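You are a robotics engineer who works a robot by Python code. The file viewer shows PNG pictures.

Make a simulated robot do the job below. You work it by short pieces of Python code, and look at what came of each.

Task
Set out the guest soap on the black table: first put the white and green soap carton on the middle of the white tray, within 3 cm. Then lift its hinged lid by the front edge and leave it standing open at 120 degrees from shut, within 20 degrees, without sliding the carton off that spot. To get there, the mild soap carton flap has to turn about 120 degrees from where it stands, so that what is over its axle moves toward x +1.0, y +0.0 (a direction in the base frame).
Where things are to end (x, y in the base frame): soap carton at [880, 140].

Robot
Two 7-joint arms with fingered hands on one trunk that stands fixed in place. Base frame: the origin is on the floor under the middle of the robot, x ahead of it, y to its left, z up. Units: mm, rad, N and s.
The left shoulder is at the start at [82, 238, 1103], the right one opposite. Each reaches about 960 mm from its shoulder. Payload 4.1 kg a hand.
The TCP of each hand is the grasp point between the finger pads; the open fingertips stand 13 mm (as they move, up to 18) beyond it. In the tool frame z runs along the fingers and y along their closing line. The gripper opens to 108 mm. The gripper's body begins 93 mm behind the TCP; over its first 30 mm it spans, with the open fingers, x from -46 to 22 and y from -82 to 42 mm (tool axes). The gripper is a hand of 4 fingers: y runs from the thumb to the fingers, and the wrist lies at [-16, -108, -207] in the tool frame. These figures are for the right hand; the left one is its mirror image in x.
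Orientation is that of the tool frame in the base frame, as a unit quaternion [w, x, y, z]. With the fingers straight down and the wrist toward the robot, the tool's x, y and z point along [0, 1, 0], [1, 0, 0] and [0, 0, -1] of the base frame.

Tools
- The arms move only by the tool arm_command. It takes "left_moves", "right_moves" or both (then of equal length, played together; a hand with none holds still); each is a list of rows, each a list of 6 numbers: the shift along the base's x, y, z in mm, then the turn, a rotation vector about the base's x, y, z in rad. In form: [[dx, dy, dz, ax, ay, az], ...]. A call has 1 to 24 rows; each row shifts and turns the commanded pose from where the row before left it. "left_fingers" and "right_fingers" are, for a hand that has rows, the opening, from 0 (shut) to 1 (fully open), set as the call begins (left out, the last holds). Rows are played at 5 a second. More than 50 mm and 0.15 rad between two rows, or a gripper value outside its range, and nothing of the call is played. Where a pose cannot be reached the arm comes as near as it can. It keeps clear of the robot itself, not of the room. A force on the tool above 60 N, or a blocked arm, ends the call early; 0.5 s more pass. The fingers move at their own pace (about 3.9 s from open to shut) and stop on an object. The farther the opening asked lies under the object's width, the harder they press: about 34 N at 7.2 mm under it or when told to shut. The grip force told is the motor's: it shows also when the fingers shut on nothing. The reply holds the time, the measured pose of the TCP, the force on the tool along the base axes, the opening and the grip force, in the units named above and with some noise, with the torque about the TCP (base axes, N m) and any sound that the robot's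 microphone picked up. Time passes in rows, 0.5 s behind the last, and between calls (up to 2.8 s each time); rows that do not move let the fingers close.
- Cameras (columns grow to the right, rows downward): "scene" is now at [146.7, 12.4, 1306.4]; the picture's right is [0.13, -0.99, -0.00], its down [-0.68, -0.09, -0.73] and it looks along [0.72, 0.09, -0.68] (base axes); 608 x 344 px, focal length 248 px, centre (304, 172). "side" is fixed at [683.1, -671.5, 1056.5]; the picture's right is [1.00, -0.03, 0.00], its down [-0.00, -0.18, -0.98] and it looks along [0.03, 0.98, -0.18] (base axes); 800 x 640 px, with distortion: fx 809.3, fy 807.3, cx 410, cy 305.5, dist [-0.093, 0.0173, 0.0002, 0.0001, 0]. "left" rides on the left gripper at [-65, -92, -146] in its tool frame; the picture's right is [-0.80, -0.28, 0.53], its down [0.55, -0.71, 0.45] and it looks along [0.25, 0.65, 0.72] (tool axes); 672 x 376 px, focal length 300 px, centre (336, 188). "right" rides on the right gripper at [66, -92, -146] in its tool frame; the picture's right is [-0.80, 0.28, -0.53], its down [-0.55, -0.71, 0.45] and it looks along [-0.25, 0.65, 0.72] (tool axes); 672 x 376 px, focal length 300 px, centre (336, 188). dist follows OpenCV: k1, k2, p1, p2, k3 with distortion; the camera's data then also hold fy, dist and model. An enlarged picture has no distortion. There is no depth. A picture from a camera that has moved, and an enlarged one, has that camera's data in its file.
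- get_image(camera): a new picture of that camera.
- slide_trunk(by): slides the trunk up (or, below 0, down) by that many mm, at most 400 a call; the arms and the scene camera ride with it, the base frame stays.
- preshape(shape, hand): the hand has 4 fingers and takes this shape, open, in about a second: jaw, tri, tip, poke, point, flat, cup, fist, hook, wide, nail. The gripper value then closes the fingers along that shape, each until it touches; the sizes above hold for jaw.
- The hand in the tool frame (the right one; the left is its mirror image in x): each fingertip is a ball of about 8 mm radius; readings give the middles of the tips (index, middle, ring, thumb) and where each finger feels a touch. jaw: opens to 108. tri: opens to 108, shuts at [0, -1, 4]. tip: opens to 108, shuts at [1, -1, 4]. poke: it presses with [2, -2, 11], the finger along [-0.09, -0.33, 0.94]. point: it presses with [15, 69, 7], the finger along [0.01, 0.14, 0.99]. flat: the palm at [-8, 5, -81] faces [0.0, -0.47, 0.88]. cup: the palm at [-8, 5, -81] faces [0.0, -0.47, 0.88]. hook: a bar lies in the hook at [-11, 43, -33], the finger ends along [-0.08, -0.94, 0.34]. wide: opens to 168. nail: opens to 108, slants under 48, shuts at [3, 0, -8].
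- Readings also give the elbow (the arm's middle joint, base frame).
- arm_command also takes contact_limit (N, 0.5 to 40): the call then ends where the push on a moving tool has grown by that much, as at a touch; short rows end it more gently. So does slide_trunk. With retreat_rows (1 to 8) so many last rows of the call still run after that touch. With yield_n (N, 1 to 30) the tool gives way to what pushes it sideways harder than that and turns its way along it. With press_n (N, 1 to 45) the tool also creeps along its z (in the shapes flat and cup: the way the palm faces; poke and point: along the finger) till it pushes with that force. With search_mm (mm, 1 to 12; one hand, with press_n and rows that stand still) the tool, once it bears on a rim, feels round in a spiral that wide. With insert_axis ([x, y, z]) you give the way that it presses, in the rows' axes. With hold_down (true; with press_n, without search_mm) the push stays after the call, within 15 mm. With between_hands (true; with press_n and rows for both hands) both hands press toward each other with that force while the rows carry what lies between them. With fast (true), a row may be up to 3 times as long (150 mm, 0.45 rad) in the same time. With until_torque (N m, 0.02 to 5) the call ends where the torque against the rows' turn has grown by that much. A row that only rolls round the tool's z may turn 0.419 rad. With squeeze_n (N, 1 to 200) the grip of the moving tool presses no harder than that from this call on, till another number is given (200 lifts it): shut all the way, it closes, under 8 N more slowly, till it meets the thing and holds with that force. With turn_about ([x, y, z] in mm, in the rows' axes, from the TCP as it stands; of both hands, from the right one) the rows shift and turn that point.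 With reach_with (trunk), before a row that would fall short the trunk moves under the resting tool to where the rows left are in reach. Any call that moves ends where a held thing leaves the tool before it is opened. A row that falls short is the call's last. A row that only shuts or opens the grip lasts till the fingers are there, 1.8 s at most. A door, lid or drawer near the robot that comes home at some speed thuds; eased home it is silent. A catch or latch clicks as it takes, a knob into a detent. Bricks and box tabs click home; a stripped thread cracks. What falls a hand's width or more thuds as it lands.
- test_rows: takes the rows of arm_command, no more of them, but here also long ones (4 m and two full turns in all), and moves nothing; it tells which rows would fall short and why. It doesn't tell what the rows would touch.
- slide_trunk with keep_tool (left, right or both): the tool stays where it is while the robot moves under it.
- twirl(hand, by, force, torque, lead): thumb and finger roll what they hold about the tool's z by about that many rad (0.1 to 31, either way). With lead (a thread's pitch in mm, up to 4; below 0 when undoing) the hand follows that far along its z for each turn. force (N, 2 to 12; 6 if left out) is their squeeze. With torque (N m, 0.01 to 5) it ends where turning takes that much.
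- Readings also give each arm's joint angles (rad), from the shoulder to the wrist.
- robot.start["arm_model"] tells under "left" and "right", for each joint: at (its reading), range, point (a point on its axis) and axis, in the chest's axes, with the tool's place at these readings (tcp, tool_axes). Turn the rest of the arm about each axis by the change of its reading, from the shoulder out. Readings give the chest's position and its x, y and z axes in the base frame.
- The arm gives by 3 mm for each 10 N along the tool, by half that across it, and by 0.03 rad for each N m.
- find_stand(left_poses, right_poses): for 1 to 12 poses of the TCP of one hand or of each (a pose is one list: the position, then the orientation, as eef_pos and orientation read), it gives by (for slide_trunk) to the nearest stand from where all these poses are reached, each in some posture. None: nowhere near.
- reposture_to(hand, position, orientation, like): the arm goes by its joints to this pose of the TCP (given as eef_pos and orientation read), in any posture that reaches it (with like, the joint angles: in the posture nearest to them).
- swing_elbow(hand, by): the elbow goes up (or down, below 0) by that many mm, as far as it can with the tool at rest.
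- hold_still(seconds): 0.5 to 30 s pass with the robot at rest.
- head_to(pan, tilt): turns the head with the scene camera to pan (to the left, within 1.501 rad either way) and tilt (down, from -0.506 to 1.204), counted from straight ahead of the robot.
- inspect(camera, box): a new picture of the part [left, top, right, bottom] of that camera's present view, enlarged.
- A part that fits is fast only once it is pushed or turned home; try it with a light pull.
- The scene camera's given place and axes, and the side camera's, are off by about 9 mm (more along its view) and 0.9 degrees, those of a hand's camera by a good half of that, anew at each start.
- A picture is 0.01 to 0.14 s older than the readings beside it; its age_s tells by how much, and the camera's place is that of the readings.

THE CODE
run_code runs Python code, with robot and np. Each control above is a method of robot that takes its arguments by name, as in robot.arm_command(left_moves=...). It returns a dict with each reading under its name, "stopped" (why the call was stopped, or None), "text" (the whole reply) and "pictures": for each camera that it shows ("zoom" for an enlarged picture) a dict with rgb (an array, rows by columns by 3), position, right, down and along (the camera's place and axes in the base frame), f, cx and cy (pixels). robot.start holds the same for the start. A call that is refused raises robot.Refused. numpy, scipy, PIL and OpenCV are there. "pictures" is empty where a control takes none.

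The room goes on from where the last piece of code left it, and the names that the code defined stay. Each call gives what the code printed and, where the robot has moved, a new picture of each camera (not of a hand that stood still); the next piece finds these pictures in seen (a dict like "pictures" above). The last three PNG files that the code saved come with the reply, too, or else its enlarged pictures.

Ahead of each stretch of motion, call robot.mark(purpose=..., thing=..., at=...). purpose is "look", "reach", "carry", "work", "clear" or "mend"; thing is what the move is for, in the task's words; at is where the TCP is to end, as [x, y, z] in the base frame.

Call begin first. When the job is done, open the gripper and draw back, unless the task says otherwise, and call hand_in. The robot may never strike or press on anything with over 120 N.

Request:
begin()

```text
The code runs in /workdir/runs/start0.
time: 0.0
left_eef_pos: [605.8, 354.4, 944.6]
left_orientation: [-0.001, 0.707, 0.707, -0.001]
left_force: [0.4, 0.3, 0.2]
left_wrist_torque: [-0.01, -0.01, 0.02]
left_width: 107.5
left_gripper_force: 0.1
left_shape: jaw
left_fingertips: [[-8.1, 60.8, 4.0], [9.9, 62.4, 4.2], [28.3, 62.0, -0.1], [6.9, -60.5, 2.0]]
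left_joint angles: [0.586, 0.744, -0.044, 2.171, 0.728, -1.925, 0.586]
left_elbow: [300.4, 475.0, 892.4]
right_eef_pos: [506.7, -133.2, 1049.4]
right_orientation: [0.0, 0.707, 0.707, -0.001]
right_force: [-0.9, -0.3, 0.0]
right_wrist_torque: [-0.02, 0.04, -0.01]
right_width: 108.2
right_gripper_force: 0.1
right_shape: jaw
right_fingertips: [[9.3, 61.9, 3.6], [-9.6, 62.4, 3.4], [-28.7, 61.7, -0.2], [-7.1, -61.2, 2.4]]
right_joint angles: [1.635, 1.148, -1.04, 2.142, -1.78, 1.599, -1.794]
right_elbow: [364.0, -480.5, 1232.4]
trunk travel left (down, up): [-606.0, 334.0]
chest position: [4.1, 0.0, 1100.1]
chest axes: [[1.0, -0.0002, -0.0039], [0.0002, 1.0, -0.0004], [0.0039, 0.0004, 1.0]]
head pan, tilt: [0.129, 0.747]
at 0 s; pictures: scene, right, left, side
```

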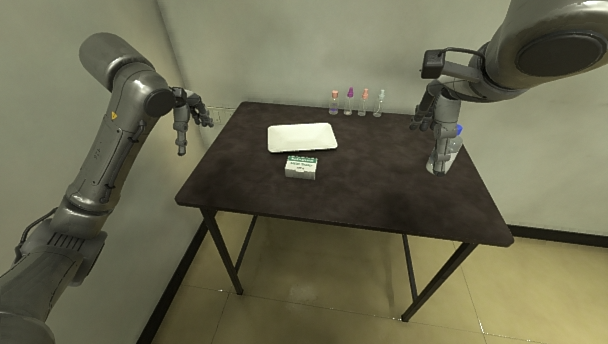

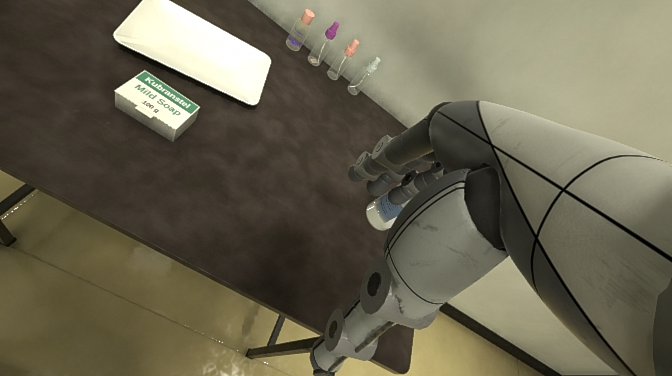

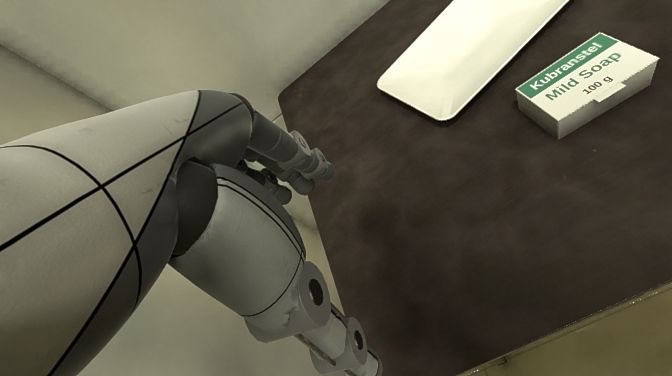

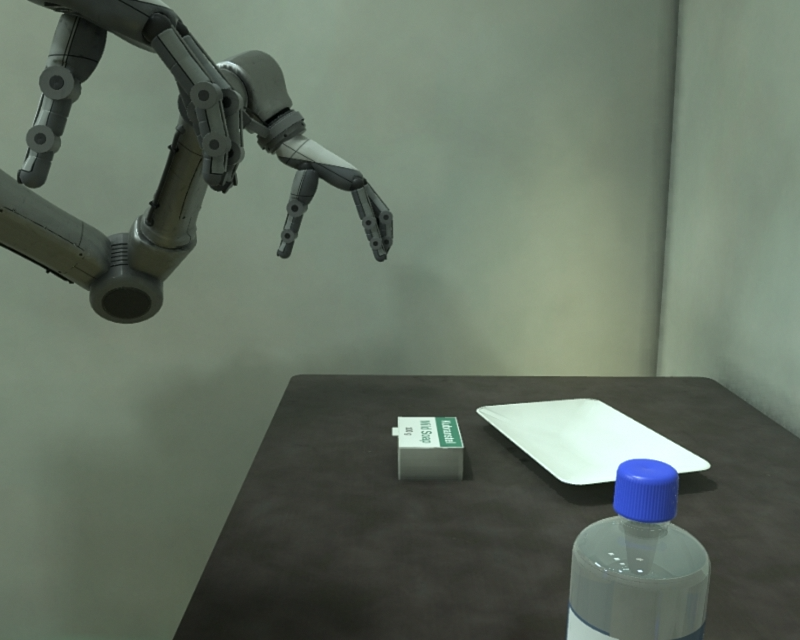

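```python
from PIL import Image
S=robot.start
for k,p in S['pictures'].items():
    print(k,{a:(b if a!='rgb' else b.shape) for a,b in p.items()})
print(S['arm_model'])
Z={}
for name,cam,box in [('side','side',[370,395,490,491]),('left','left',[500,20,672,150]),('right','right',[100,55,215,150])]:
    r=robot.inspect(camera=cam,box=box)
    Z[name]=r['pictures']['zoom']
    print({a:(b if a!='rgb' else b.shape) for a,b in Z[name].items()})
    Image.fromarray(Z[name]['rgb']).save(f'z_{name}.png')
```

```text
scene {'position': array([ 146.7,   12.4, 1306.4]), 'right': array([ 1.291e-01, -9.916e-01, -1.000e-04]), 'down': array([-0.6771, -0.0881, -0.7306]), 'along': array([ 0.7245,  0.0944, -0.6828]), 'f': 247.8, 'cx': 304.0, 'cy': 172.0, 'age_s': 0.017, 'rgb': (344, 608, 3)}
right {'position': array([ 414.1,  -66.6, 1195.9]), 'right': array([ 0.283 , -0.7986,  0.5312]), 'down': array([-0.7057, -0.5484, -0.4485]), 'along': array([ 0.6495, -0.248 , -0.7188]), 'f': 299.7, 'cx': 336.0, 'cy': 188.0, 'age_s': 0.041, 'rgb': (376, 672, 3)}
left {'position': array([ 513.5,  288.5, 1091.3]), 'right': array([-0.2835, -0.7978, -0.532 ]), 'down': array([-0.7056,  0.5493, -0.4476]), 'along': array([ 0.6494,  0.2485, -0.7187]), 'f': 299.7, 'cx': 336.0, 'cy': 188.0, 'age_s': 0.031, 'rgb': (376, 672, 3)}
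side {'position': array([ 683.1, -671.5, 1056.5]), 'right': array([ 0.9997, -0.026 ,  0.    ]), 'down': array([-0.0047, -0.1795, -0.9838]), 'along': array([ 0.0256,  0.9834, -0.1795]), 'f': 809.3, 'cx': 410.0, 'cy': 305.5, 'fy': 807.3, 'dist': array([-0.093 ,  0.0173,  0.0002,  0.0001,  0.    ]), 'model': 'radial', 'age_s': 0.03, 'rgb': (640, 800, 3)}
{'left': {'at': [0.58573, 0.74351, -0.04294, 2.17102, 0.72798, -1.92492, 0.58573], 'range': [[-1.15192, 2.96706], [-0.40143, 2.56563], [-2.56563, 2.56563], [0.03491, 2.51327], [-2.86234, 2.86234], [-2.00713, 2.00713], [-3.00197, 3.00197]], 'point': [[65.8, 165.2, 0.6], [77.8, 237.7, 4.2], [135.4, 310.4, -63.6], [296.4, 473.7, -205.9], [367.8, 431.9, -133.0], [488.5, 369.7, 57.2], [521.9, 369.7, 13.5]], 'axis': [[0.0011, -0.9552, -0.2959], [0.8313, -0.1636, 0.5313], [-0.5016, -0.6326, 0.5901], [0.2036, -0.7493, -0.6302], [-0.4105, 0.519, -0.7497], [-0.4394, -0.8331, -0.3361], [-0.6071, -0.0004, 0.7946]], 'slides': [False, False, False, False, False, False, False], 'tcp': [598.1, 353.6, -149.1], 'tool_axes': [[0.0001, 1.0, 0.0006], [1.0, -0.0001, 0.0066], [0.0066, 0.0006, -1.0]]}, 'right': {'at': [1.63502, 1.14825, -1.04039, 2.141, -1.78006, 1.59855, -1.79402], 'range': [[-1.15192, 2.96706], [-0.40143, 2.56563], [-2.56563, 2.56563], [0.03491, 2.51327], [-2.86234, 2.86234], [-2.00713, 2.00713], [-3.00197, 3.00197]], 'point': [[65.8, -166.1, 0.5], [87.4, -232.9, 22.7], [163.1, -313.7, 53.0], [359.0, -480.2, 135.2], [403.7, -383.9, 164.8], [389.0, -150.6, 161.5], [422.4, -150.6, 117.8]], 'axis': [[-0.0011, -0.9555, 0.2951], [0.0679, -0.2945, -0.9532], [0.659, -0.7041, 0.2645], [-0.4375, -0.0728, 0.8962], [0.1594, 0.9747, 0.157], [-0.7748, 0.222, -0.592], [0.6072, 0.0002, -0.7946]], 'slides': [False, False, False, False, False, False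, False], 'tcp': [498.6, -134.4, -44.7], 'tool_axes': [[0.0004, 1.0, 0.0005], [1.0, -0.0004, 0.0067], [0.0067, 0.0005, -1.0]]}}
{'position': array([ 683.1, -671.5, 1056.5]), 'right': array([ 0.9997, -0.026 ,  0.    ]), 'down': array([-0.0047, -0.1795, -0.9838]), 'along': array([ 0.0256,  0.9834, -0.1795]), 'f': 5329.6, 'cx': 267.4, 'cy': -591.6, 'age_s': 0.03, 'rgb': (640, 800, 3)}
{'position': array([ 513.5,  288.5, 1091.3]), 'right': array([-0.2835, -0.7978, -0.532 ]), 'down': array([-0.7056,  0.5493, -0.4476]), 'along': array([ 0.6494,  0.2485, -0.7187]), 'f': 866.8, 'cx': -299.8, 'cy': 485.9, 'age_s': 0.031, 'rgb': (376, 672, 3)}
{'position': array([ 414.1,  -66.6, 1195.9]), 'right': array([ 0.283 , -0.7986,  0.5312]), 'down': array([-0.7057, -0.5484, -0.4485]), 'along': array([ 0.6495, -0.248 , -0.7188]), 'f': 1186.2, 'cx': 1042.5, 'cy': 526.4, 'age_s': 0.041, 'rgb': (376, 672, 3)}
at 0 s; pictures: z_side.png, z_left.png, z_right.png
```

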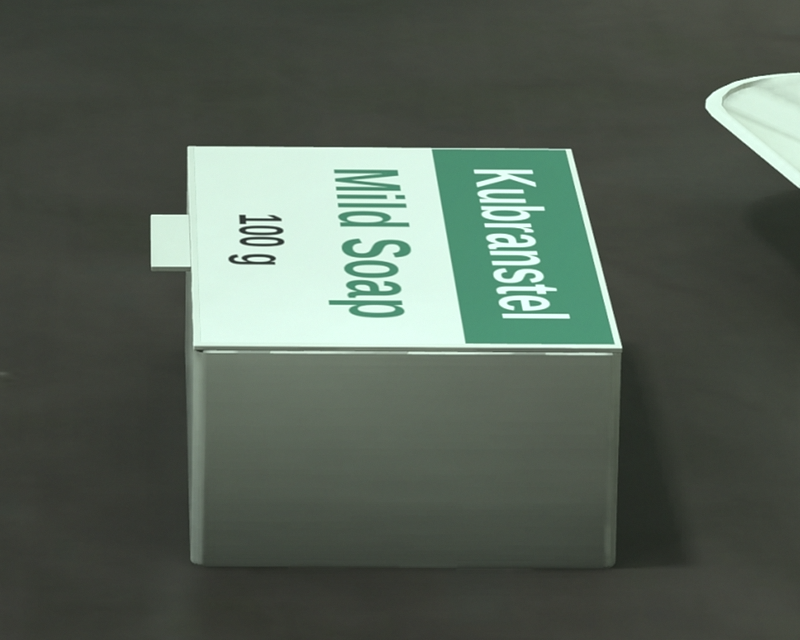

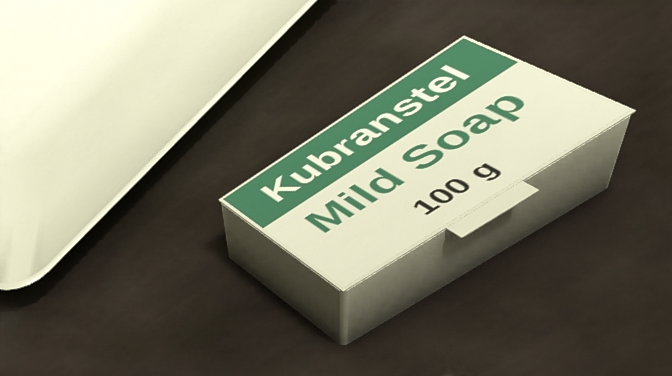

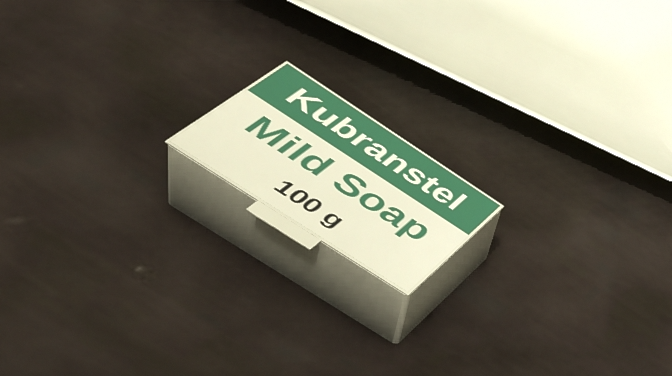

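```python
np.set_printoptions(precision=1,suppress=True,linewidth=150)
import cv2
def ray(p,uv):
    u,v=uv
    if 'dist' in p and p.get('dist') is not None:
        K=np.array([[p['f'],0,p['cx']],[0,p['fy'],p['cy']],[0,0,1]])
        x,y=cv2.undistortPoints(np.array([[[u,v]]],float),K,np.array(p['dist']))[0,0]
    else:
        x=(u-p['cx'])/p['f'];y=(v-p['cy'])/p['f']
    d=np.array(p['along'])+x*np.array(p['right'])+y*np.array(p['down'])
    return np.array(p['position'],float),d/np.linalg.norm(d)
def tri(obs):
    A=np.zeros((3,3));b=np.zeros(3);R=[]
    for p,uv in obs:
        o,d=ray(p,uv);M=np.eye(3)-np.outer(d,d);A+=M;b+=M@o;R.append((o,M))
    X=np.linalg.solve(A,b)
    return X,np.array([np.linalg.norm(M@(X-o)) for o,M in R])
def onz(p,uv,z):
    o,d=ray(p,uv);return o+d*(z-o[2])/d[2]
def proj(p,X):
    d=np.array(X,float)-p['position']
    x=d@p['right']/(d@p['along']);y=d@p['down']/(d@p['along'])
    if 'dist' in p:
        k=p['dist'];r2=x*x+y*y;s=1+k[0]*r2+k[1]*r2*r2
        return np.array([p['cx']+p['f']*x*s,p['cy']+p['fy']*y*s])
    return np.array([p['cx']+p['f']*x,p['cy']+p['f']*y])
C0={'FL':((188,146),(344,291),(165,142)),'FR':((195,347),(636,111),(408,295)),'BL':((571,149),(219,200),(287,61)),'BR':((622,349),(464,36),(503,208)),
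'TL':((150,215),(461,237),(246,209)),'TR':((151,268),(538,188),(311,249)),'bFR':((192,564),(608,188),(397,344))}
for k,(s,l,r) in C0.items():
    print(k,tri([(Z['side'],s),(Z['left'],l),(Z['right'],r)]),tri([(Z['left'],l),(Z['right'],r)]))
for name,cam,box in [('side_t','side',[460,370,730,520]),('scene_t','scene',[255,115,350,190]),('right_t','right',[100,0,290,120])]:
    r=robot.inspect(camera=cam,box=box)
    Z[name]=r['pictures']['zoom']
    Image.fromarray(Z[name]['rgb']).save(f'z_{name}.png')
```

```text
FL (array([692.7, 149.9, 788.6]), array([2.5, 1.3, 3.3])) (array([691.3, 150.2, 792.7]), array([1.5, 1.5]))
FR (array([692.5,  57.1, 789.7]), array([3. , 2.1, 4.1])) (array([690.3,  58.5, 795.1]), array([1.8, 1.8]))
BL (array([755.3, 150.2, 788.4]), array([3.8, 1.3, 3.6])) (array([753.8, 150.6, 793. ]), array([1.1, 1.1]))
BR (array([754.6,  57.2, 789.3]), array([3.8, 1.9, 3.7])) (array([752.2,  58.6, 794.9]), array([0.8, 0.8]))
TL (array([686.6, 115.6, 789.1]), array([2.8, 1.4, 3.6])) (array([685.1, 116.3, 793.7]), array([1.6, 1.6]))
TR (array([686.8,  91.1, 789.5]), array([3.2, 1.6, 3.8])) (array([685.2,  92.1, 794.4]), array([1.5, 1.5]))
bFR (array([692.6,  57.7, 756.1]), array([2.9, 1.7, 4.2])) (array([691.4,  58.9, 760.7]), array([2.3, 2.3]))
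at 0 s; pictures: z_side_t.png, z_scene_t.png, z_right_t.png
```

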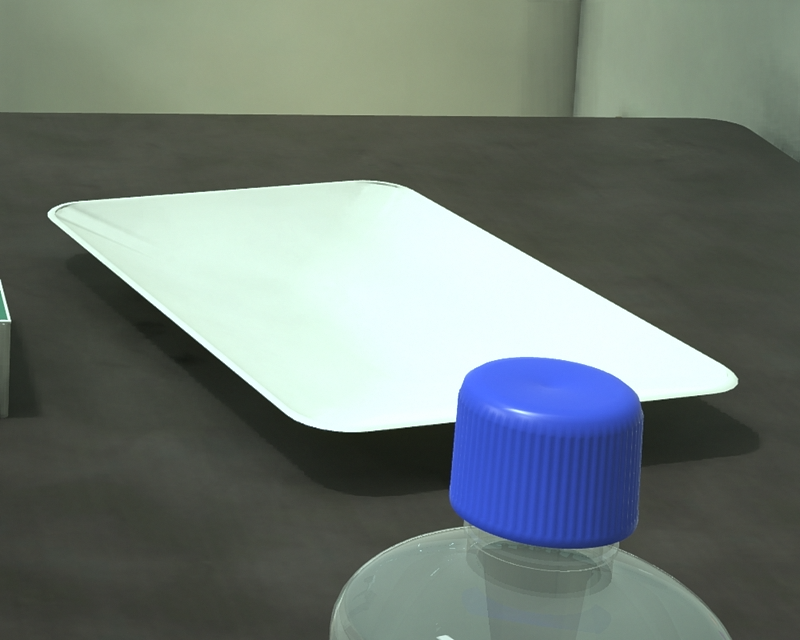

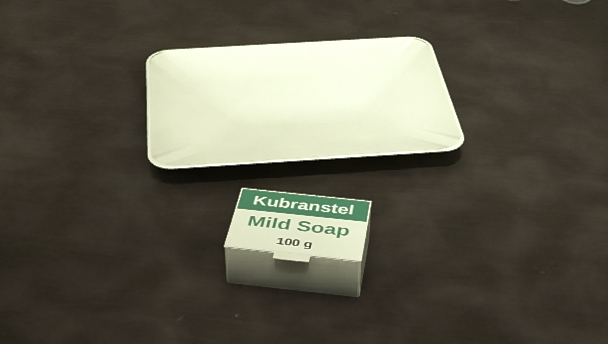

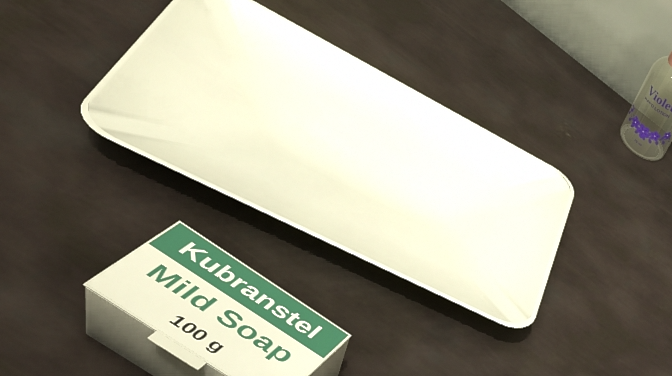

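```python
def zoom(name,cam,box):
    r=robot.inspect(camera=cam,box=[int(b) for b in box])
    Z[name]=r['pictures']['zoom']
    Image.fromarray(Z[name]['rgb']).save(f'z_{name}.png')
    return r
zoom('side_lh','side',[240,125,420,275])
zoom('side_rh','side',[0,0,260,208])
r=zoom('scene_t2','scene',[262,118,342,160])
```

```text
at 0 s; pictures: z_side_lh.png, z_side_rh.png, z_scene_t2.png
```

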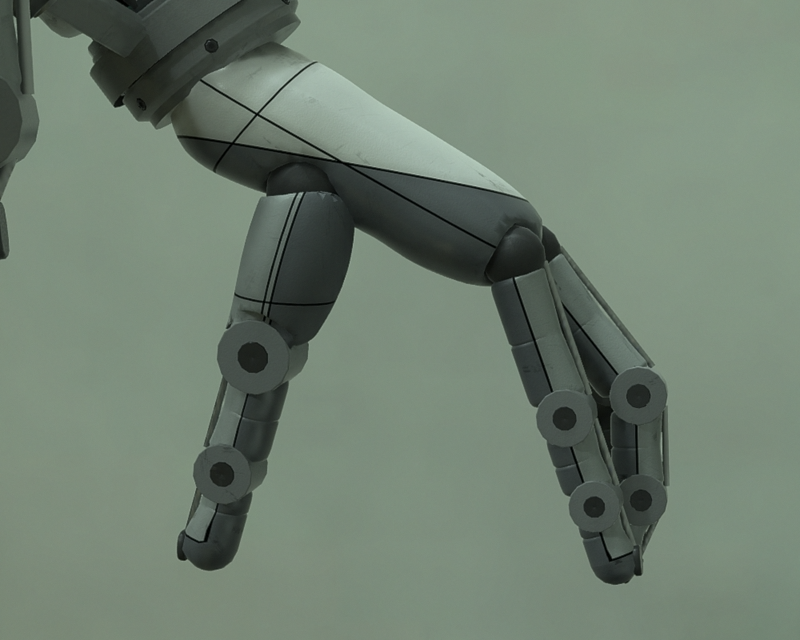

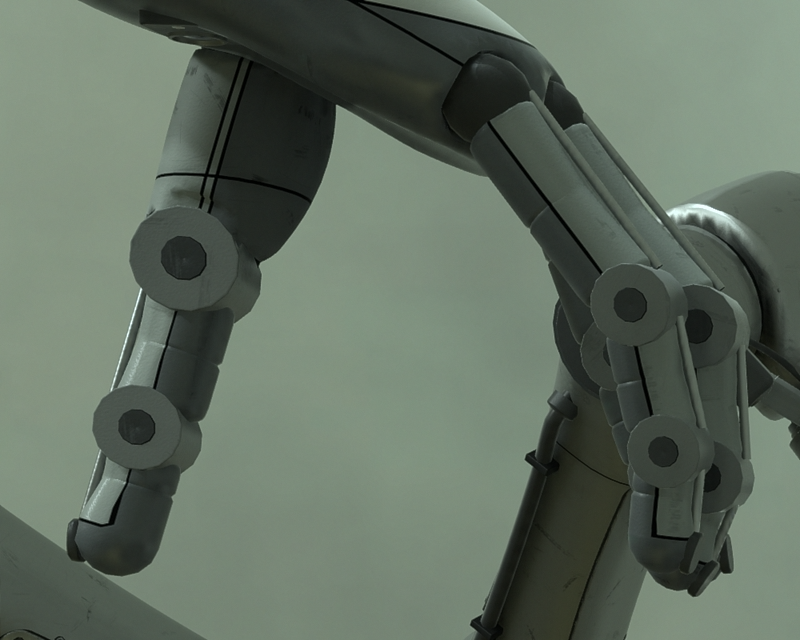

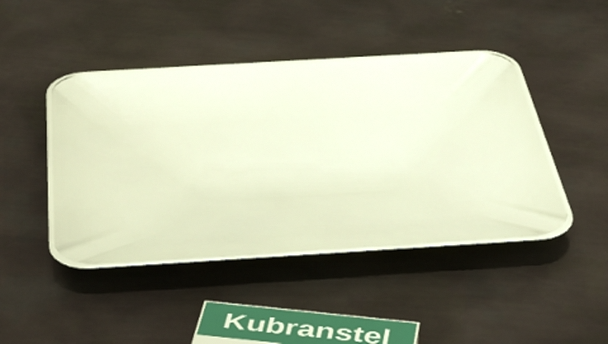

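```python
from scipy.optimize import least_squares
from scipy.spatial.transform import Rotation as Rot
def q2R(q): return Rot.from_quat([q[1],q[2],q[3],q[0]]).as_matrix()
def R2q(R):
    q=Rot.from_matrix(R).as_quat();return [q[3],q[0],q[1],q[2]]
def corr(p,c):
    B=np.array([p['right'],p['down'],p['along']]).T
    B2=B@Rot.from_rotvec(c[3:]).as_matrix()
    o=dict(p);o['position']=np.array(p['position'])+B@c[:3];o['right'],o['down'],o['along']=B2.T
    return o
def carton_pts(c,dims):
    x,y,z,yaw=c;D,W,H,tl,tw=dims
    L={'FL':(-D/2,W/2,0),'FR':(-D/2,-W/2,0),'BL':(D/2,W/2,0),'BR':(D/2,-W/2,0),'TL':(-D/2-tl,tw/2,0),'TR':(-D/2-tl,-tw/2,0),'bFR':(-D/2+.7,-W/2+.7,-H),'bFL':(-D/2+.7,W/2-.7,-H),'bBR':(D/2-.7,-W/2+.7,-H),'bBL':(D/2-.7,W/2-.7,-H)}
    R=Rot.from_rotvec([0,0,yaw]).as_matrix()
    return {k:np.array([x,y,z])+R@np.array(v) for k,v in L.items()}
obs=[]
for k,(s,l,r_) in C0.items():
    obs+= [('side',Z['side'],k,s),('left',Z['left'],k,l),('right',Z['right'],k,r_)]
for k,uv in {'FL':(223.5,246.5),'FR':(362,261),'BL':(242,187.5),'BR':(372,200.5),'TL':(272.5,258.5),'TR':(309,262),'bFR':(358.5,297),'bFL':(227,282.5)}.items(): obs.append(('scene',Z['scene_t'],k,uv))
obs+=[('left',Z['left'],'bFL',(345,346)),('side',Z['side'],'bBR',(616,567))]
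def tips(r,h):
    return np.array(r[h+'_eef_pos'])+np.array(r[h+'_fingertips'])@q2R(r[h+'_orientation']).T
known=[('side',Z['side_lh'],tips(S,'left')[3],(211,543)),('side',Z['side_lh'],tips(S,'left')[0],(614,557)),('side',Z['side_rh'],tips(S,'right')[3],(117,535))]
zoom('left_t','left',[360,0,600,135])
def contour(p,thr,seed):
    g=p['rgb'].astype(float).mean(2);m=(g>thr).astype(np.uint8)
    n,lab=cv2.connectedComponents(m);m=(lab==lab[seed[1],seed[0]]).astype(np.uint8)
    c=max(cv2.findContours(m,cv2.RETR_EXTERNAL,cv2.CHAIN_APPROX_NONE)[0],key=len)[:,0]
    h,w=m.shape
    return c[(c[:,0]>2)&(c[:,0]<w-3)&(c[:,1]>2)&(c[:,1]<h-3)]
cs=contour(Z['side_t'],160,(350,280));cs=cs[~((cs[:,0]>445)&(cs[:,0]<650)&(cs[:,1]>350))]
cont=[('side',Z['side_t'],cs[::25]),('scene',Z['scene_t'],contour(Z['scene_t'],135,(300,100))[::15]),('right',Z['right_t'],contour(Z['right_t'],140,(300,130))[::20]),('left',Z['left_t'],contour(Z['left_t'],135,(250,150))[::20])]
def sdf(P,t):
    x,y,z,yaw,a,b,rr=t
    d=(P[:,:2]-[x,y])@Rot.from_rotvec([0,0,yaw]).as_matrix()[:2,:2]
    q=np.abs(d)-[a-rr,b-rr]
    return np.linalg.norm(np.maximum(q,0),axis=1)+np.minimum(q.max(1),0)-rr
cams=['side','scene','left','right']
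def res(v):
    cc={k:v[6*i:6*i+6] for i,k in enumerate(cams)}
    P=carton_pts(v[24:28],v[28:33]);t=v[33:40];out=[]
    for k in cams:
        s=1 if k in('side','scene') else .55
        out+=list(cc[k][:3]/(np.array([4.5,4.5,7])*s))+list(cc[k][3:]/(0.009*s))
    for c,p,k,uv in obs:
        pp=corr(p,cc[c]);out+=list((proj(pp,P[k])-uv)*np.linalg.norm(P[k]-p['position'])/p['f']/0.4)
    for c,p,X,uv in known:
        pp=corr(p,cc[c]);out+=list((proj(pp,X)-uv)*np.linalg.norm(X-p['position'])/p['f']/1.0)
    for c,p,pts in cont:
        pp=corr(p,cc[c]);out+=list(sdf(np.array([onz(pp,uv,t[2]) for uv in pts]),t)/2.5)
    return np.array(out)
v0=np.r_[np.zeros(24),723,104,792,0,62,93,34,6,24,880,140,780,.25,70,120,12]
sol=least_squares(res,v0,x_scale='jac');v=sol.x
CC={k:v[6*i:6*i+6] for i,k in enumerate(cams)}
with np.printoptions(precision=3):
    print(sol.cost,CC,v[24:28],v[28:33],v[33:]);print(np.sqrt(np.diag(np.linalg.inv(sol.jac.T@sol.jac)))[24:])
# rectified tray
ims=[]
for c,n in [('scene','scene_t2'),('side','side_t')]:
    pp=corr(Z[n],CC[c]);g=Z[n]['rgb'].astype(np.float32)
    ch=g[...,2] if c=='scene' else g[...,0]
    ch=cv2.GaussianBlur(ch,(0,0),1.5)
    lo,hi=np.percentile(ch[ch>150],[3,99.5])
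    ims.append(cv2.resize(cv2.applyColorMap(np.clip((ch-lo)/(hi-lo)*255,0,255).astype(np.uint8),cv2.COLORMAP_TURBO),(800,int(800*ch.shape[0]/ch.shape[1]))))
Image.fromarray(np.vstack(ims)).save('tray.png')
```

```text
28.79615351396486 {'side': array([-3.047, -1.882,  1.133,  0.004, -0.001, -0.017]), 'scene': array([-3.279,  5.533,  4.362,  0.001, -0.01 , -0.019]), 'left': array([ 1.642, -0.212,  6.521, -0.003,  0.002, -0.   ]), 'right': array([-0.249,  1.555, -2.791, -0.004, -0.005,  0.001])} [721.022 106.917 790.954   0.003] [62.174 92.051 33.734  5.605 24.169] [884.769 133.696 778.954   0.264  80.067 119.917  18.54 ]
[1.128 1.844 1.205 0.003 0.31  0.413 0.259 0.173 0.255 1.668 2.148 1.365 0.005 0.446 0.65  1.807]
at 0 s; pictures: z_left_t.png, tray.png
```

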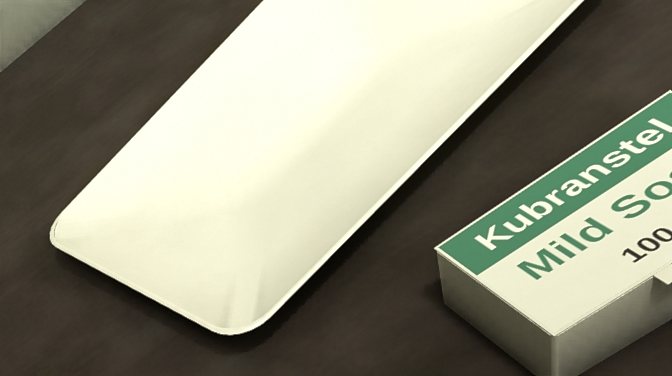

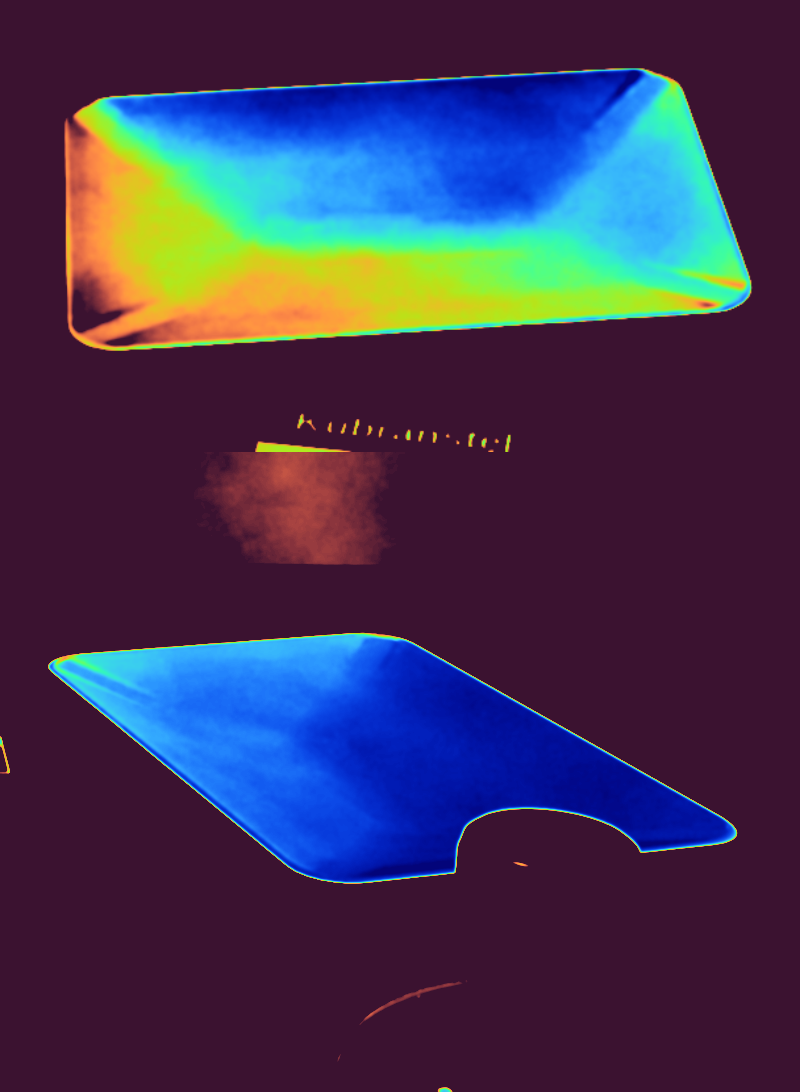

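```python
pp=corr(Z['scene_t2'],CC['scene']);Rt=Rot.from_rotvec([0,0,v[36]]).as_matrix()
for uv in [(250,242),(545,226),(400,238)]:
    X=onz(pp,np.array(uv)*608/800,762);print(X,(X-[v[33],v[34],0])@Rt)
q0=[0,.7071,.7071,0]
print(robot.find_stand(left_poses=[[721,79,830]+q0,[721,79,780]+q0,[883,108,830]+q0,[883,108,783]+q0])['text'])
print(robot.test_rows(left_moves=[[115,-275,-115,0,0,0],[0,0,-50,0,0,0],[0,0,50,0,0,0],[162,29,0,0,0,0],[0,0,-47,0,0,0]])['text'])
```

```text
[873.1 185.  762. ] [  2.2  52.6 762. ]
[900.3  79.  762. ] [  0.7 -56.8 762. ]
[884.3 131.  762. ] [ -1.1  -2.5 762. ]
by: None
every row is in reach
left fingertips at the last pose, as now bent (base frame): [[942.0, 99.0, 780.0], [943.0, 118.0, 780.0], [943.0, 136.0, 784.0], [820.0, 115.0, 782.0]]
at 0 s; pictures: scene, side
```

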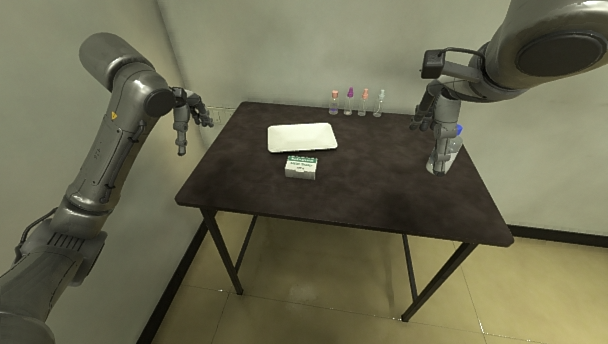

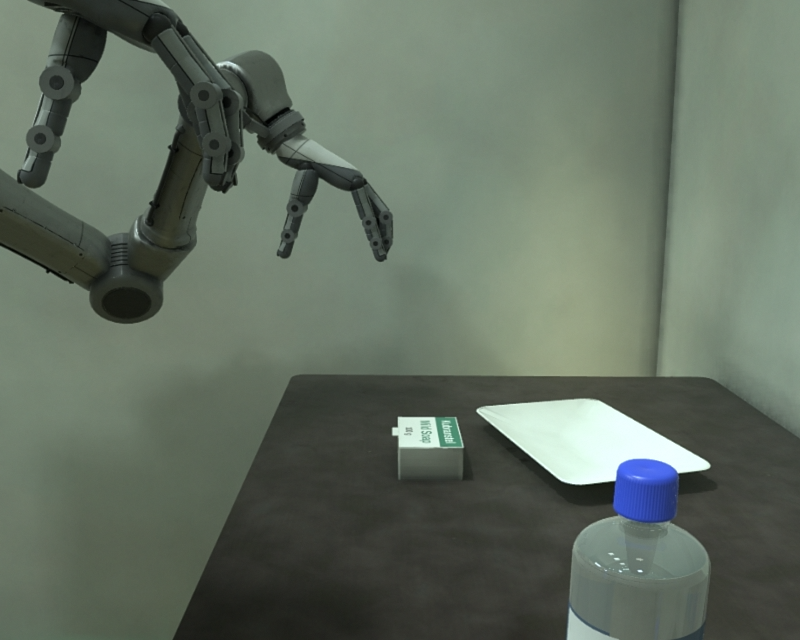

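```python
def ori(yaw=0,pitch=0,roll=0):
    return Rot.from_euler('z',yaw,degrees=True).as_matrix()@Rot.from_euler('x',roll,degrees=True).as_matrix()@Rot.from_euler('y',-pitch,degrees=True).as_matrix()@q2R(q0)
def row(p0,R0,p1,R1): return list(np.array(p1,float)-p0)+list(Rot.from_matrix(R1@R0.T).as_rotvec())
p=np.array(S['left_eef_pos']);R=q2R(S['left_orientation'])
for pitch in (0,4):
    W=[(p,R),(np.array([721,79,830.]),ori(0,pitch)),(np.array([721,79,780.]),ori(0,pitch)),(np.array([721,79,825.]),ori(0,pitch)),(np.array([891,109,825.]),ori(15,pitch)),(np.array([891,109,785.]),ori(15,pitch))]
    rows=[row(*a,*b) for a,b in zip(W[:-1],W[1:])]+[[10,0,0,0,0,0]]*4
    print(pitch,robot.test_rows(left_moves=rows)['text'])
    print(robot.find_stand(left_poses=[list(a)+R2q(b) for a,b in W[1:]])['text'])
```

```text
0 left hand would fall short: row 7, 8, 9 (row 7: the arm is stretched; short by 8.0 mm and 0.0 rad; no clear posture reaches the last pose from here; with reach_with the robot looks for a place from which the rows are in reach)
left fingertips at the last pose, as now bent (base frame): [[991.0, 116.0, 783.0], [987.0, 134.0, 783.0], [982.0, 152.0, 787.0], [869.0, 100.0, 784.0]]
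by: None
4 left hand would fall short: row 8, 9 (row 8: the arm is stretched; short by 8.0 mm and 0.0 rad; the last pose is in reach with the trunk moved by -100.0 mm; with reach_with the robot looks for a place from which the rows are in reach)
left fingertips at the last pose, as now bent (base frame): [[991.0, 116.0, 787.0], [987.0, 134.0, 787.0], [982.0, 152.0, 791.0], [869.0, 100.0, 780.0]]
by: None
at 0 s; pictures: scene, side
```

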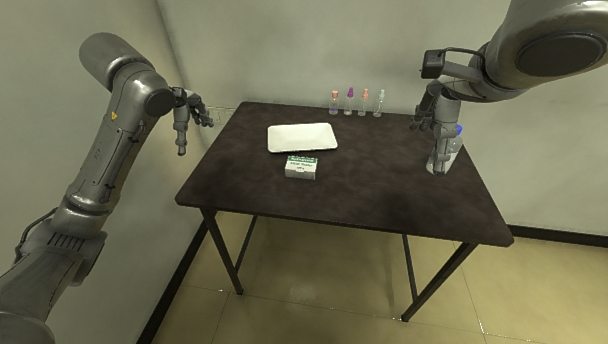

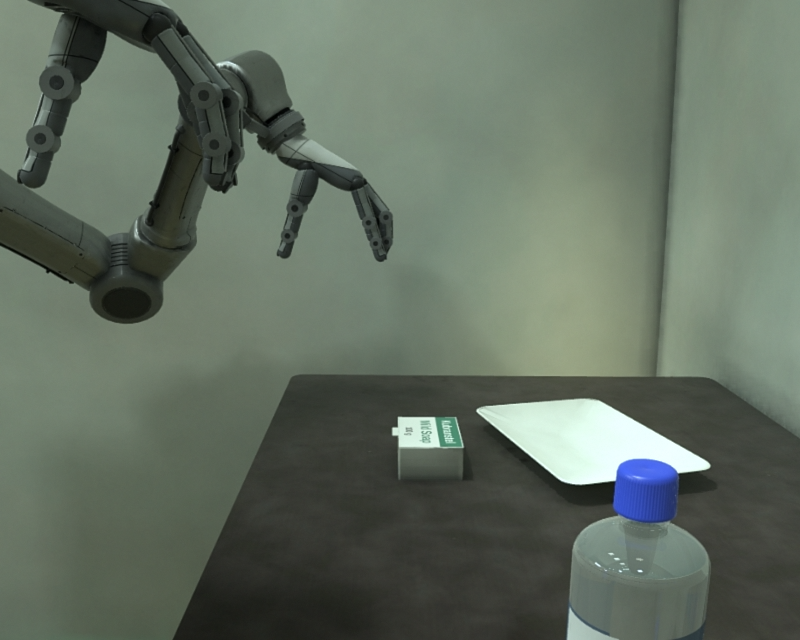

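```python
from scipy.spatial.transform import Slerp
from scipy.interpolate import PchipInterpolator
cmd={h:[np.array(S[h+'_eef_pos'],float),q2R(S[h+'_orientation'])] for h in('left','right')}
last=S
def show(r,h='left'):
    print('t',r['time'],'stopped',r['stopped'])
    for k in r:
        if k.startswith(h) : print(' ',k,r[k])
    print('  tips',tips(r,h).tolist().__repr__() if False else np.round(tips(r,h),1).tolist())
    extra=[l for l in r['text'].split('\n') if not l.startswith(('left_','right_','time','chest','head','trunk'))]
    print('  ',extra)
def path_rows(W,n,h='left',ease=True):
    W=[tuple(cmd[h])]+[(np.array(a,float),b) for a,b in W]
    d=[max(np.linalg.norm(b[0]-a[0]),300*np.linalg.norm(Rot.from_matrix(b[1]@a[1].T).as_rotvec()),1e-3) for a,b in zip(W[:-1],W[1:])]
    s=np.r_[0,np.cumsum(d)];s/=s[-1]
    P=PchipInterpolator(s,np.array([w[0] for w in W]));Q=Slerp(s,Rot.from_matrix([w[1] for w in W]))
    u=np.linspace(0,1,n+1)
    if ease: u=np.clip(0.3*u+0.7*(3*u**2-2*u**3),0,1)
    pts=[(P(a),Q(a).as_matrix()) for a in u]
    return [[float(x) for x in row(*a,*b)] for a,b in zip(pts[:-1],pts[1:])],W[-1]
def go(W,n,h='left',ease=True,quiet=False,**kw):
    global last
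    rows,end=path_rows(W,n,h,ease)
    r=robot.arm_command(**{h+'_moves':rows},**kw);last=r
    cmd[h]=list(end) if not r['stopped'] else [np.array(r[h+'_eef_pos'],float),q2R(r[h+'_orientation'])]
    if not quiet: show(r,h)
    return r
robot.mark(purpose='reach',thing='soap carton',at=[721,79,780])
r=go([([700,130,850],ori(0,3.3)),([721,79,818],ori(0,4))],12,left_fingers=0.88)
zoom('s1','side',[350,330,520,490]);zoom('c1','scene',[255,125,345,190]);
```

```text
t 3.5 stopped None
  left_eef_pos [720.6, 81.0, 819.9]
  left_orientation [0.024, 0.706, 0.707, 0.026]
  left_force [0.5, 0.1, -0.9]
  left_wrist_torque [0.02, 0.03, 0.01]
  left_width 96.3
  left_gripper_force 0.1
  left_shape jaw
  left_fingertips [[-8.8, 54.9, 4.0], [9.8, 54.9, 3.6], [28.4, 55.7, 0.5], [7.5, -54.2, 3.6]]
  left_joint angles [0.831, 0.401, -0.735, 1.723, 0.298, -1.567, 0.962]
  left_elbow [384.4, 325.6, 882.1]
  left joints allow a turn about the tool's z of [2.618, -0.873]
  tips [[775.7, 72.3, 819.8], [775.6, 90.9, 820.2], [776.2, 109.5, 823.4], [666.8, 88.4, 812.5]]
   ["left joints allow a turn about the tool's z of: [2.618, -0.873]"]
at 4 s; pictures: scene, left, side, z_s1.png, z_c1.png
```

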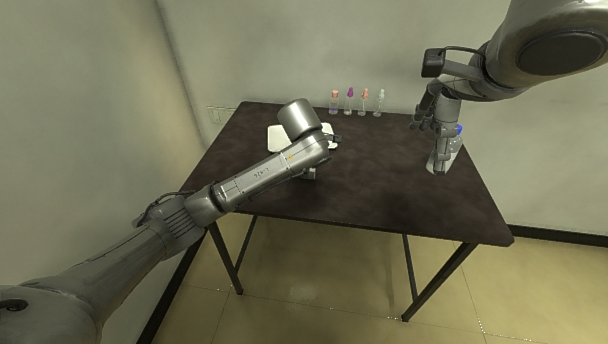

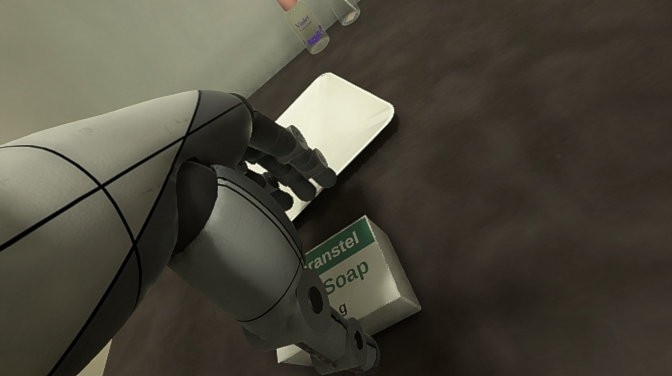

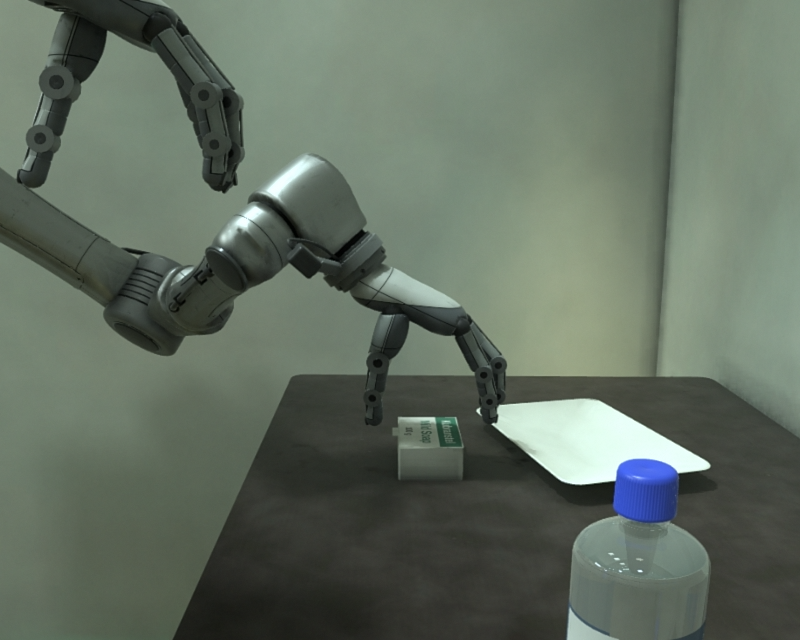

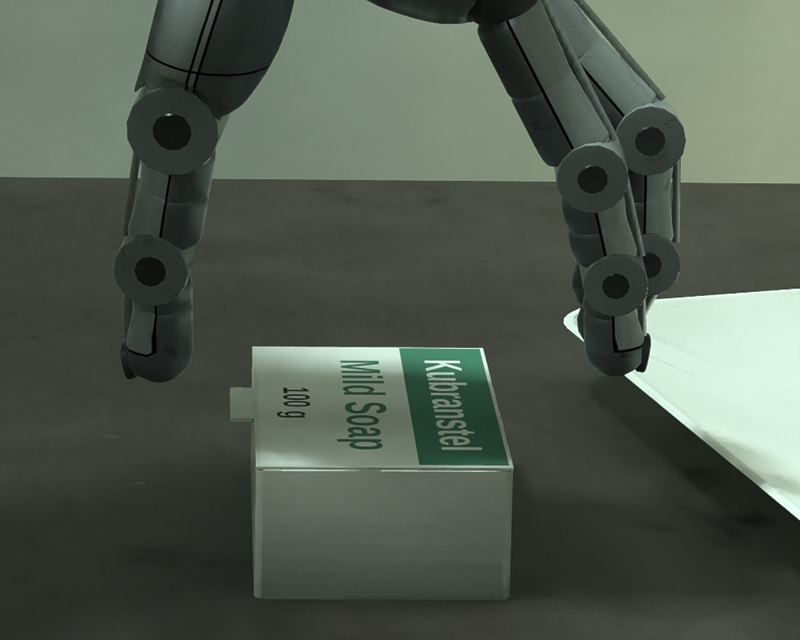

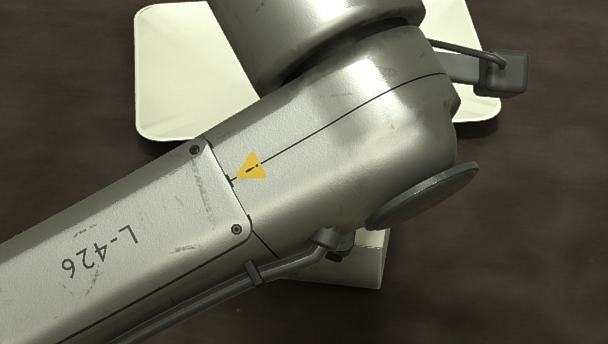

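```python
r1=zoom('l1','left',[250,205,450,376]);print([k for k in r1]);
if 'left_eef_pos' in r1: show(r1)
zoom('r1','right',[70,30,250,160]);zoom('l1t','left',[230,50,430,230])
P=carton_pts(v[24:28],v[28:33])
for k in P: print(k,proj(corr(Z['l1'],CC['left']),P[k]))
for t in tips(r1 if 'left_eef_pos' in r1 else r,'left'): print(proj(corr(Z['s1'],CC['side']),t),proj(corr(Z['r1'],CC['right']),t),proj(corr(Z['l1t'],CC['left']),t))
```

```text
['stopped', 'text', '2.20 times; it has an f, cx and cy of its own', 'pictures']
FL [180.6 344.9]
FR [449.5 197.8]
BL [159.7 157.2]
BR [371.5  20.1]
TL [276.4 315.9]
TR [348.5 277.3]
bFR [493.  225.8]
bFL [252.1 352.1]
bBR [416.3  63.6]
bBL [221.7 183.3]
[610.4 339. ] [462.1 149.4] [320.9 272.9]
[601.3 313.9] [430.8 127. ] [277.9 302.4]
[595.5 279.6] [400.5  99.7] [231.1 325.9]
[160.6 343.2] [293.9 250.8] [387. 636.]
at 4 s; pictures: z_l1.png, z_r1.png, z_l1t.png
```

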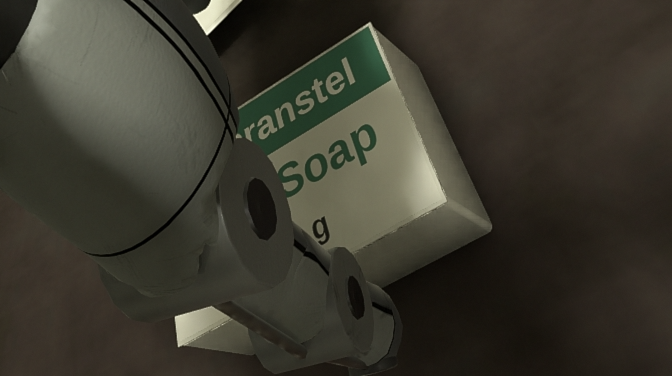

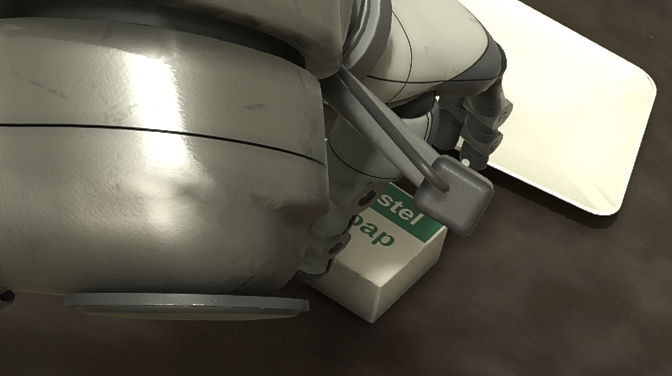

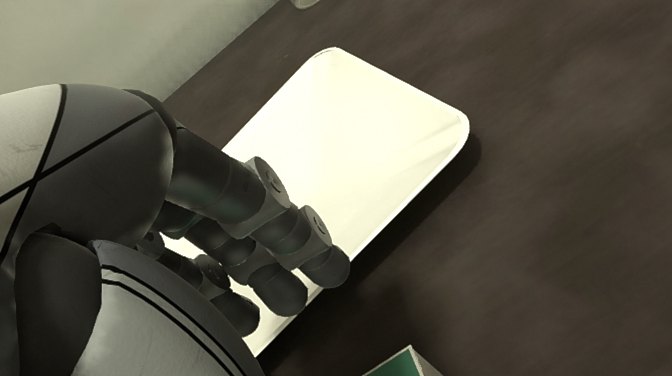

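```python
for k,uv in {'FL':(177,347),'FR':(446,201),'BR':(369,22),'bFR':(493,228)}.items(): obs.append(('left',Z['l1'],k,uv))
T=tips(r,'left')
known+=[('side',Z['s1'],T[0],(613,344)),('side',Z['s1'],T[3],(160,349))]
# fingertips in the hand camera: use camera pose of the same reading
pl=dict(Z['l1t']);
for k in('position','right','down','along'): pl[k]=r['pictures']['left'][k] if 'left' in r['pictures'] else pl[k]
print(list(r['pictures']),Z['l1t']['position'],pl['position'],np.array(r['left_eef_pos'])+q2R(r['left_orientation'])@(q2R(S['left_orientation']).T@(S['pictures']['left']['position']-S['left_eef_pos'])))
known+=[('left',pl,T[0],(327,265)),('left',pl,T[1],(285,294))]
sol=least_squares(res,v,x_scale='jac');v=sol.x
CC={k:v[6*i:6*i+6] for i,k in enumerate(cams)}
with np.printoptions(precision=3):
    print(sol.cost,CC,v[24:28],v[28:33],v[33:]);print(np.sqrt(np.diag(np.linalg.inv(sol.jac.T@sol.jac)))[24:])
```

```text
[] [618.1  14.8 960.2] [618.1  14.8 960.2] [617.9  14.6 959.2]
35.33512394740331 {'side': array([-4.823, -2.869,  4.546,  0.004,  0.001, -0.017]), 'scene': array([-6.053,  5.837,  5.352,  0.001, -0.011, -0.018]), 'left': array([-0.189,  2.134,  7.865, -0.003,  0.002, -0.   ]), 'right': array([-2.871,  0.359, -3.117, -0.003, -0.006,  0.002])} [720.377 110.453 790.898   0.002] [62.072 91.892 33.772  5.608 24.125] [884.043 137.188 778.854   0.263  80.029 119.731  18.539]
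[0.513 0.716 0.567 0.002 0.181 0.166 0.215 0.167 0.235 0.741 0.909 0.717 0.004 0.296 0.437 1.809]
at 4 s; pictures: none, as the robot has not moved
```

```python
robot.mark(purpose='reach',thing='soap carton',at=[720,79,780])
r=go([([720,79,780],ori(0,4))],5,left_fingers=0.74)
r=robot.arm_command(left_moves=[[0]*6]*4,left_fingers=0.0,squeeze_n=8);show(r);last=r
zoom('s2','side',[365,380,505,492]);zoom('l2','left',[250,180,470,376]);
```

```text
t 5.0 stopped None
  left_eef_pos [718.9, 80.3, 780.7]
  left_orientation [0.024, 0.706, 0.707, 0.026]
  left_force [0.5, 0.1, -0.2]
  left_wrist_torque [-0.01, 0.0, -0.01]
  left_width 77.1
  left_gripper_force 0.0
  left_shape jaw
  left_fingertips [[-7.4, 46.8, 3.4], [10.3, 48.5, 3.9], [27.3, 47.5, -0.5], [4.5, -46.1, 1.6]]
  left_joint angles [0.784, 0.396, -0.775, 1.686, 0.257, -1.492, 0.981]
  left_elbow [371.5, 327.4, 863.3]
  left joints allow a turn about the tool's z of [2.443, -1.571]
  tips [[765.8, 73.0, 780.6], [767.5, 90.7, 780.3], [766.2, 107.7, 784.6], [673.0, 84.7, 775.9]]
   ["left joints allow a turn about the tool's z of: [2.443, -1.571]"]
t 7.3 stopped None
  left_eef_pos [719.1, 80.5, 780.9]
  left_orientation [0.024, 0.706, 0.707, 0.026]
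  left_force [-0.2, 0.2, -0.1]
  left_mean force [0.08, -0.06, -0.06]
  left_wrist_torque [0.01, 0.01, 0.0]
  left_width 56.7
  left_gripper_force 8.4
  left_shape jaw
  left_fingertips [[-9.6, 34.6, 5.5], [10.0, 36.6, 4.2], [27.8, 36.2, -0.4], [4.3, -37.2, 2.4]]
  left_touch [[-8.9, 29.8, 4.1], [9.2, 30.1, 4.3], [26.8, 30.9, -0.8], [3.7, -30.6, 3.2]]
  left_joint angles [0.785, 0.396, -0.773, 1.684, 0.257, -1.492, 0.981]
  left_elbow [371.5, 327.4, 863.3]
  left joints allow a turn about the tool's z of [2.443, -1.571]
  tips [[754.0, 71.0, 777.8], [755.9, 90.6, 779.3], [755.1, 108.3, 783.9], [682.2, 84.8, 775.9]]
   ["left joints allow a turn about the tool's z of: [2.443, -1.571]"]
at 7 s; pictures: scene, left, side, z_s2.png, z_l2.png
```

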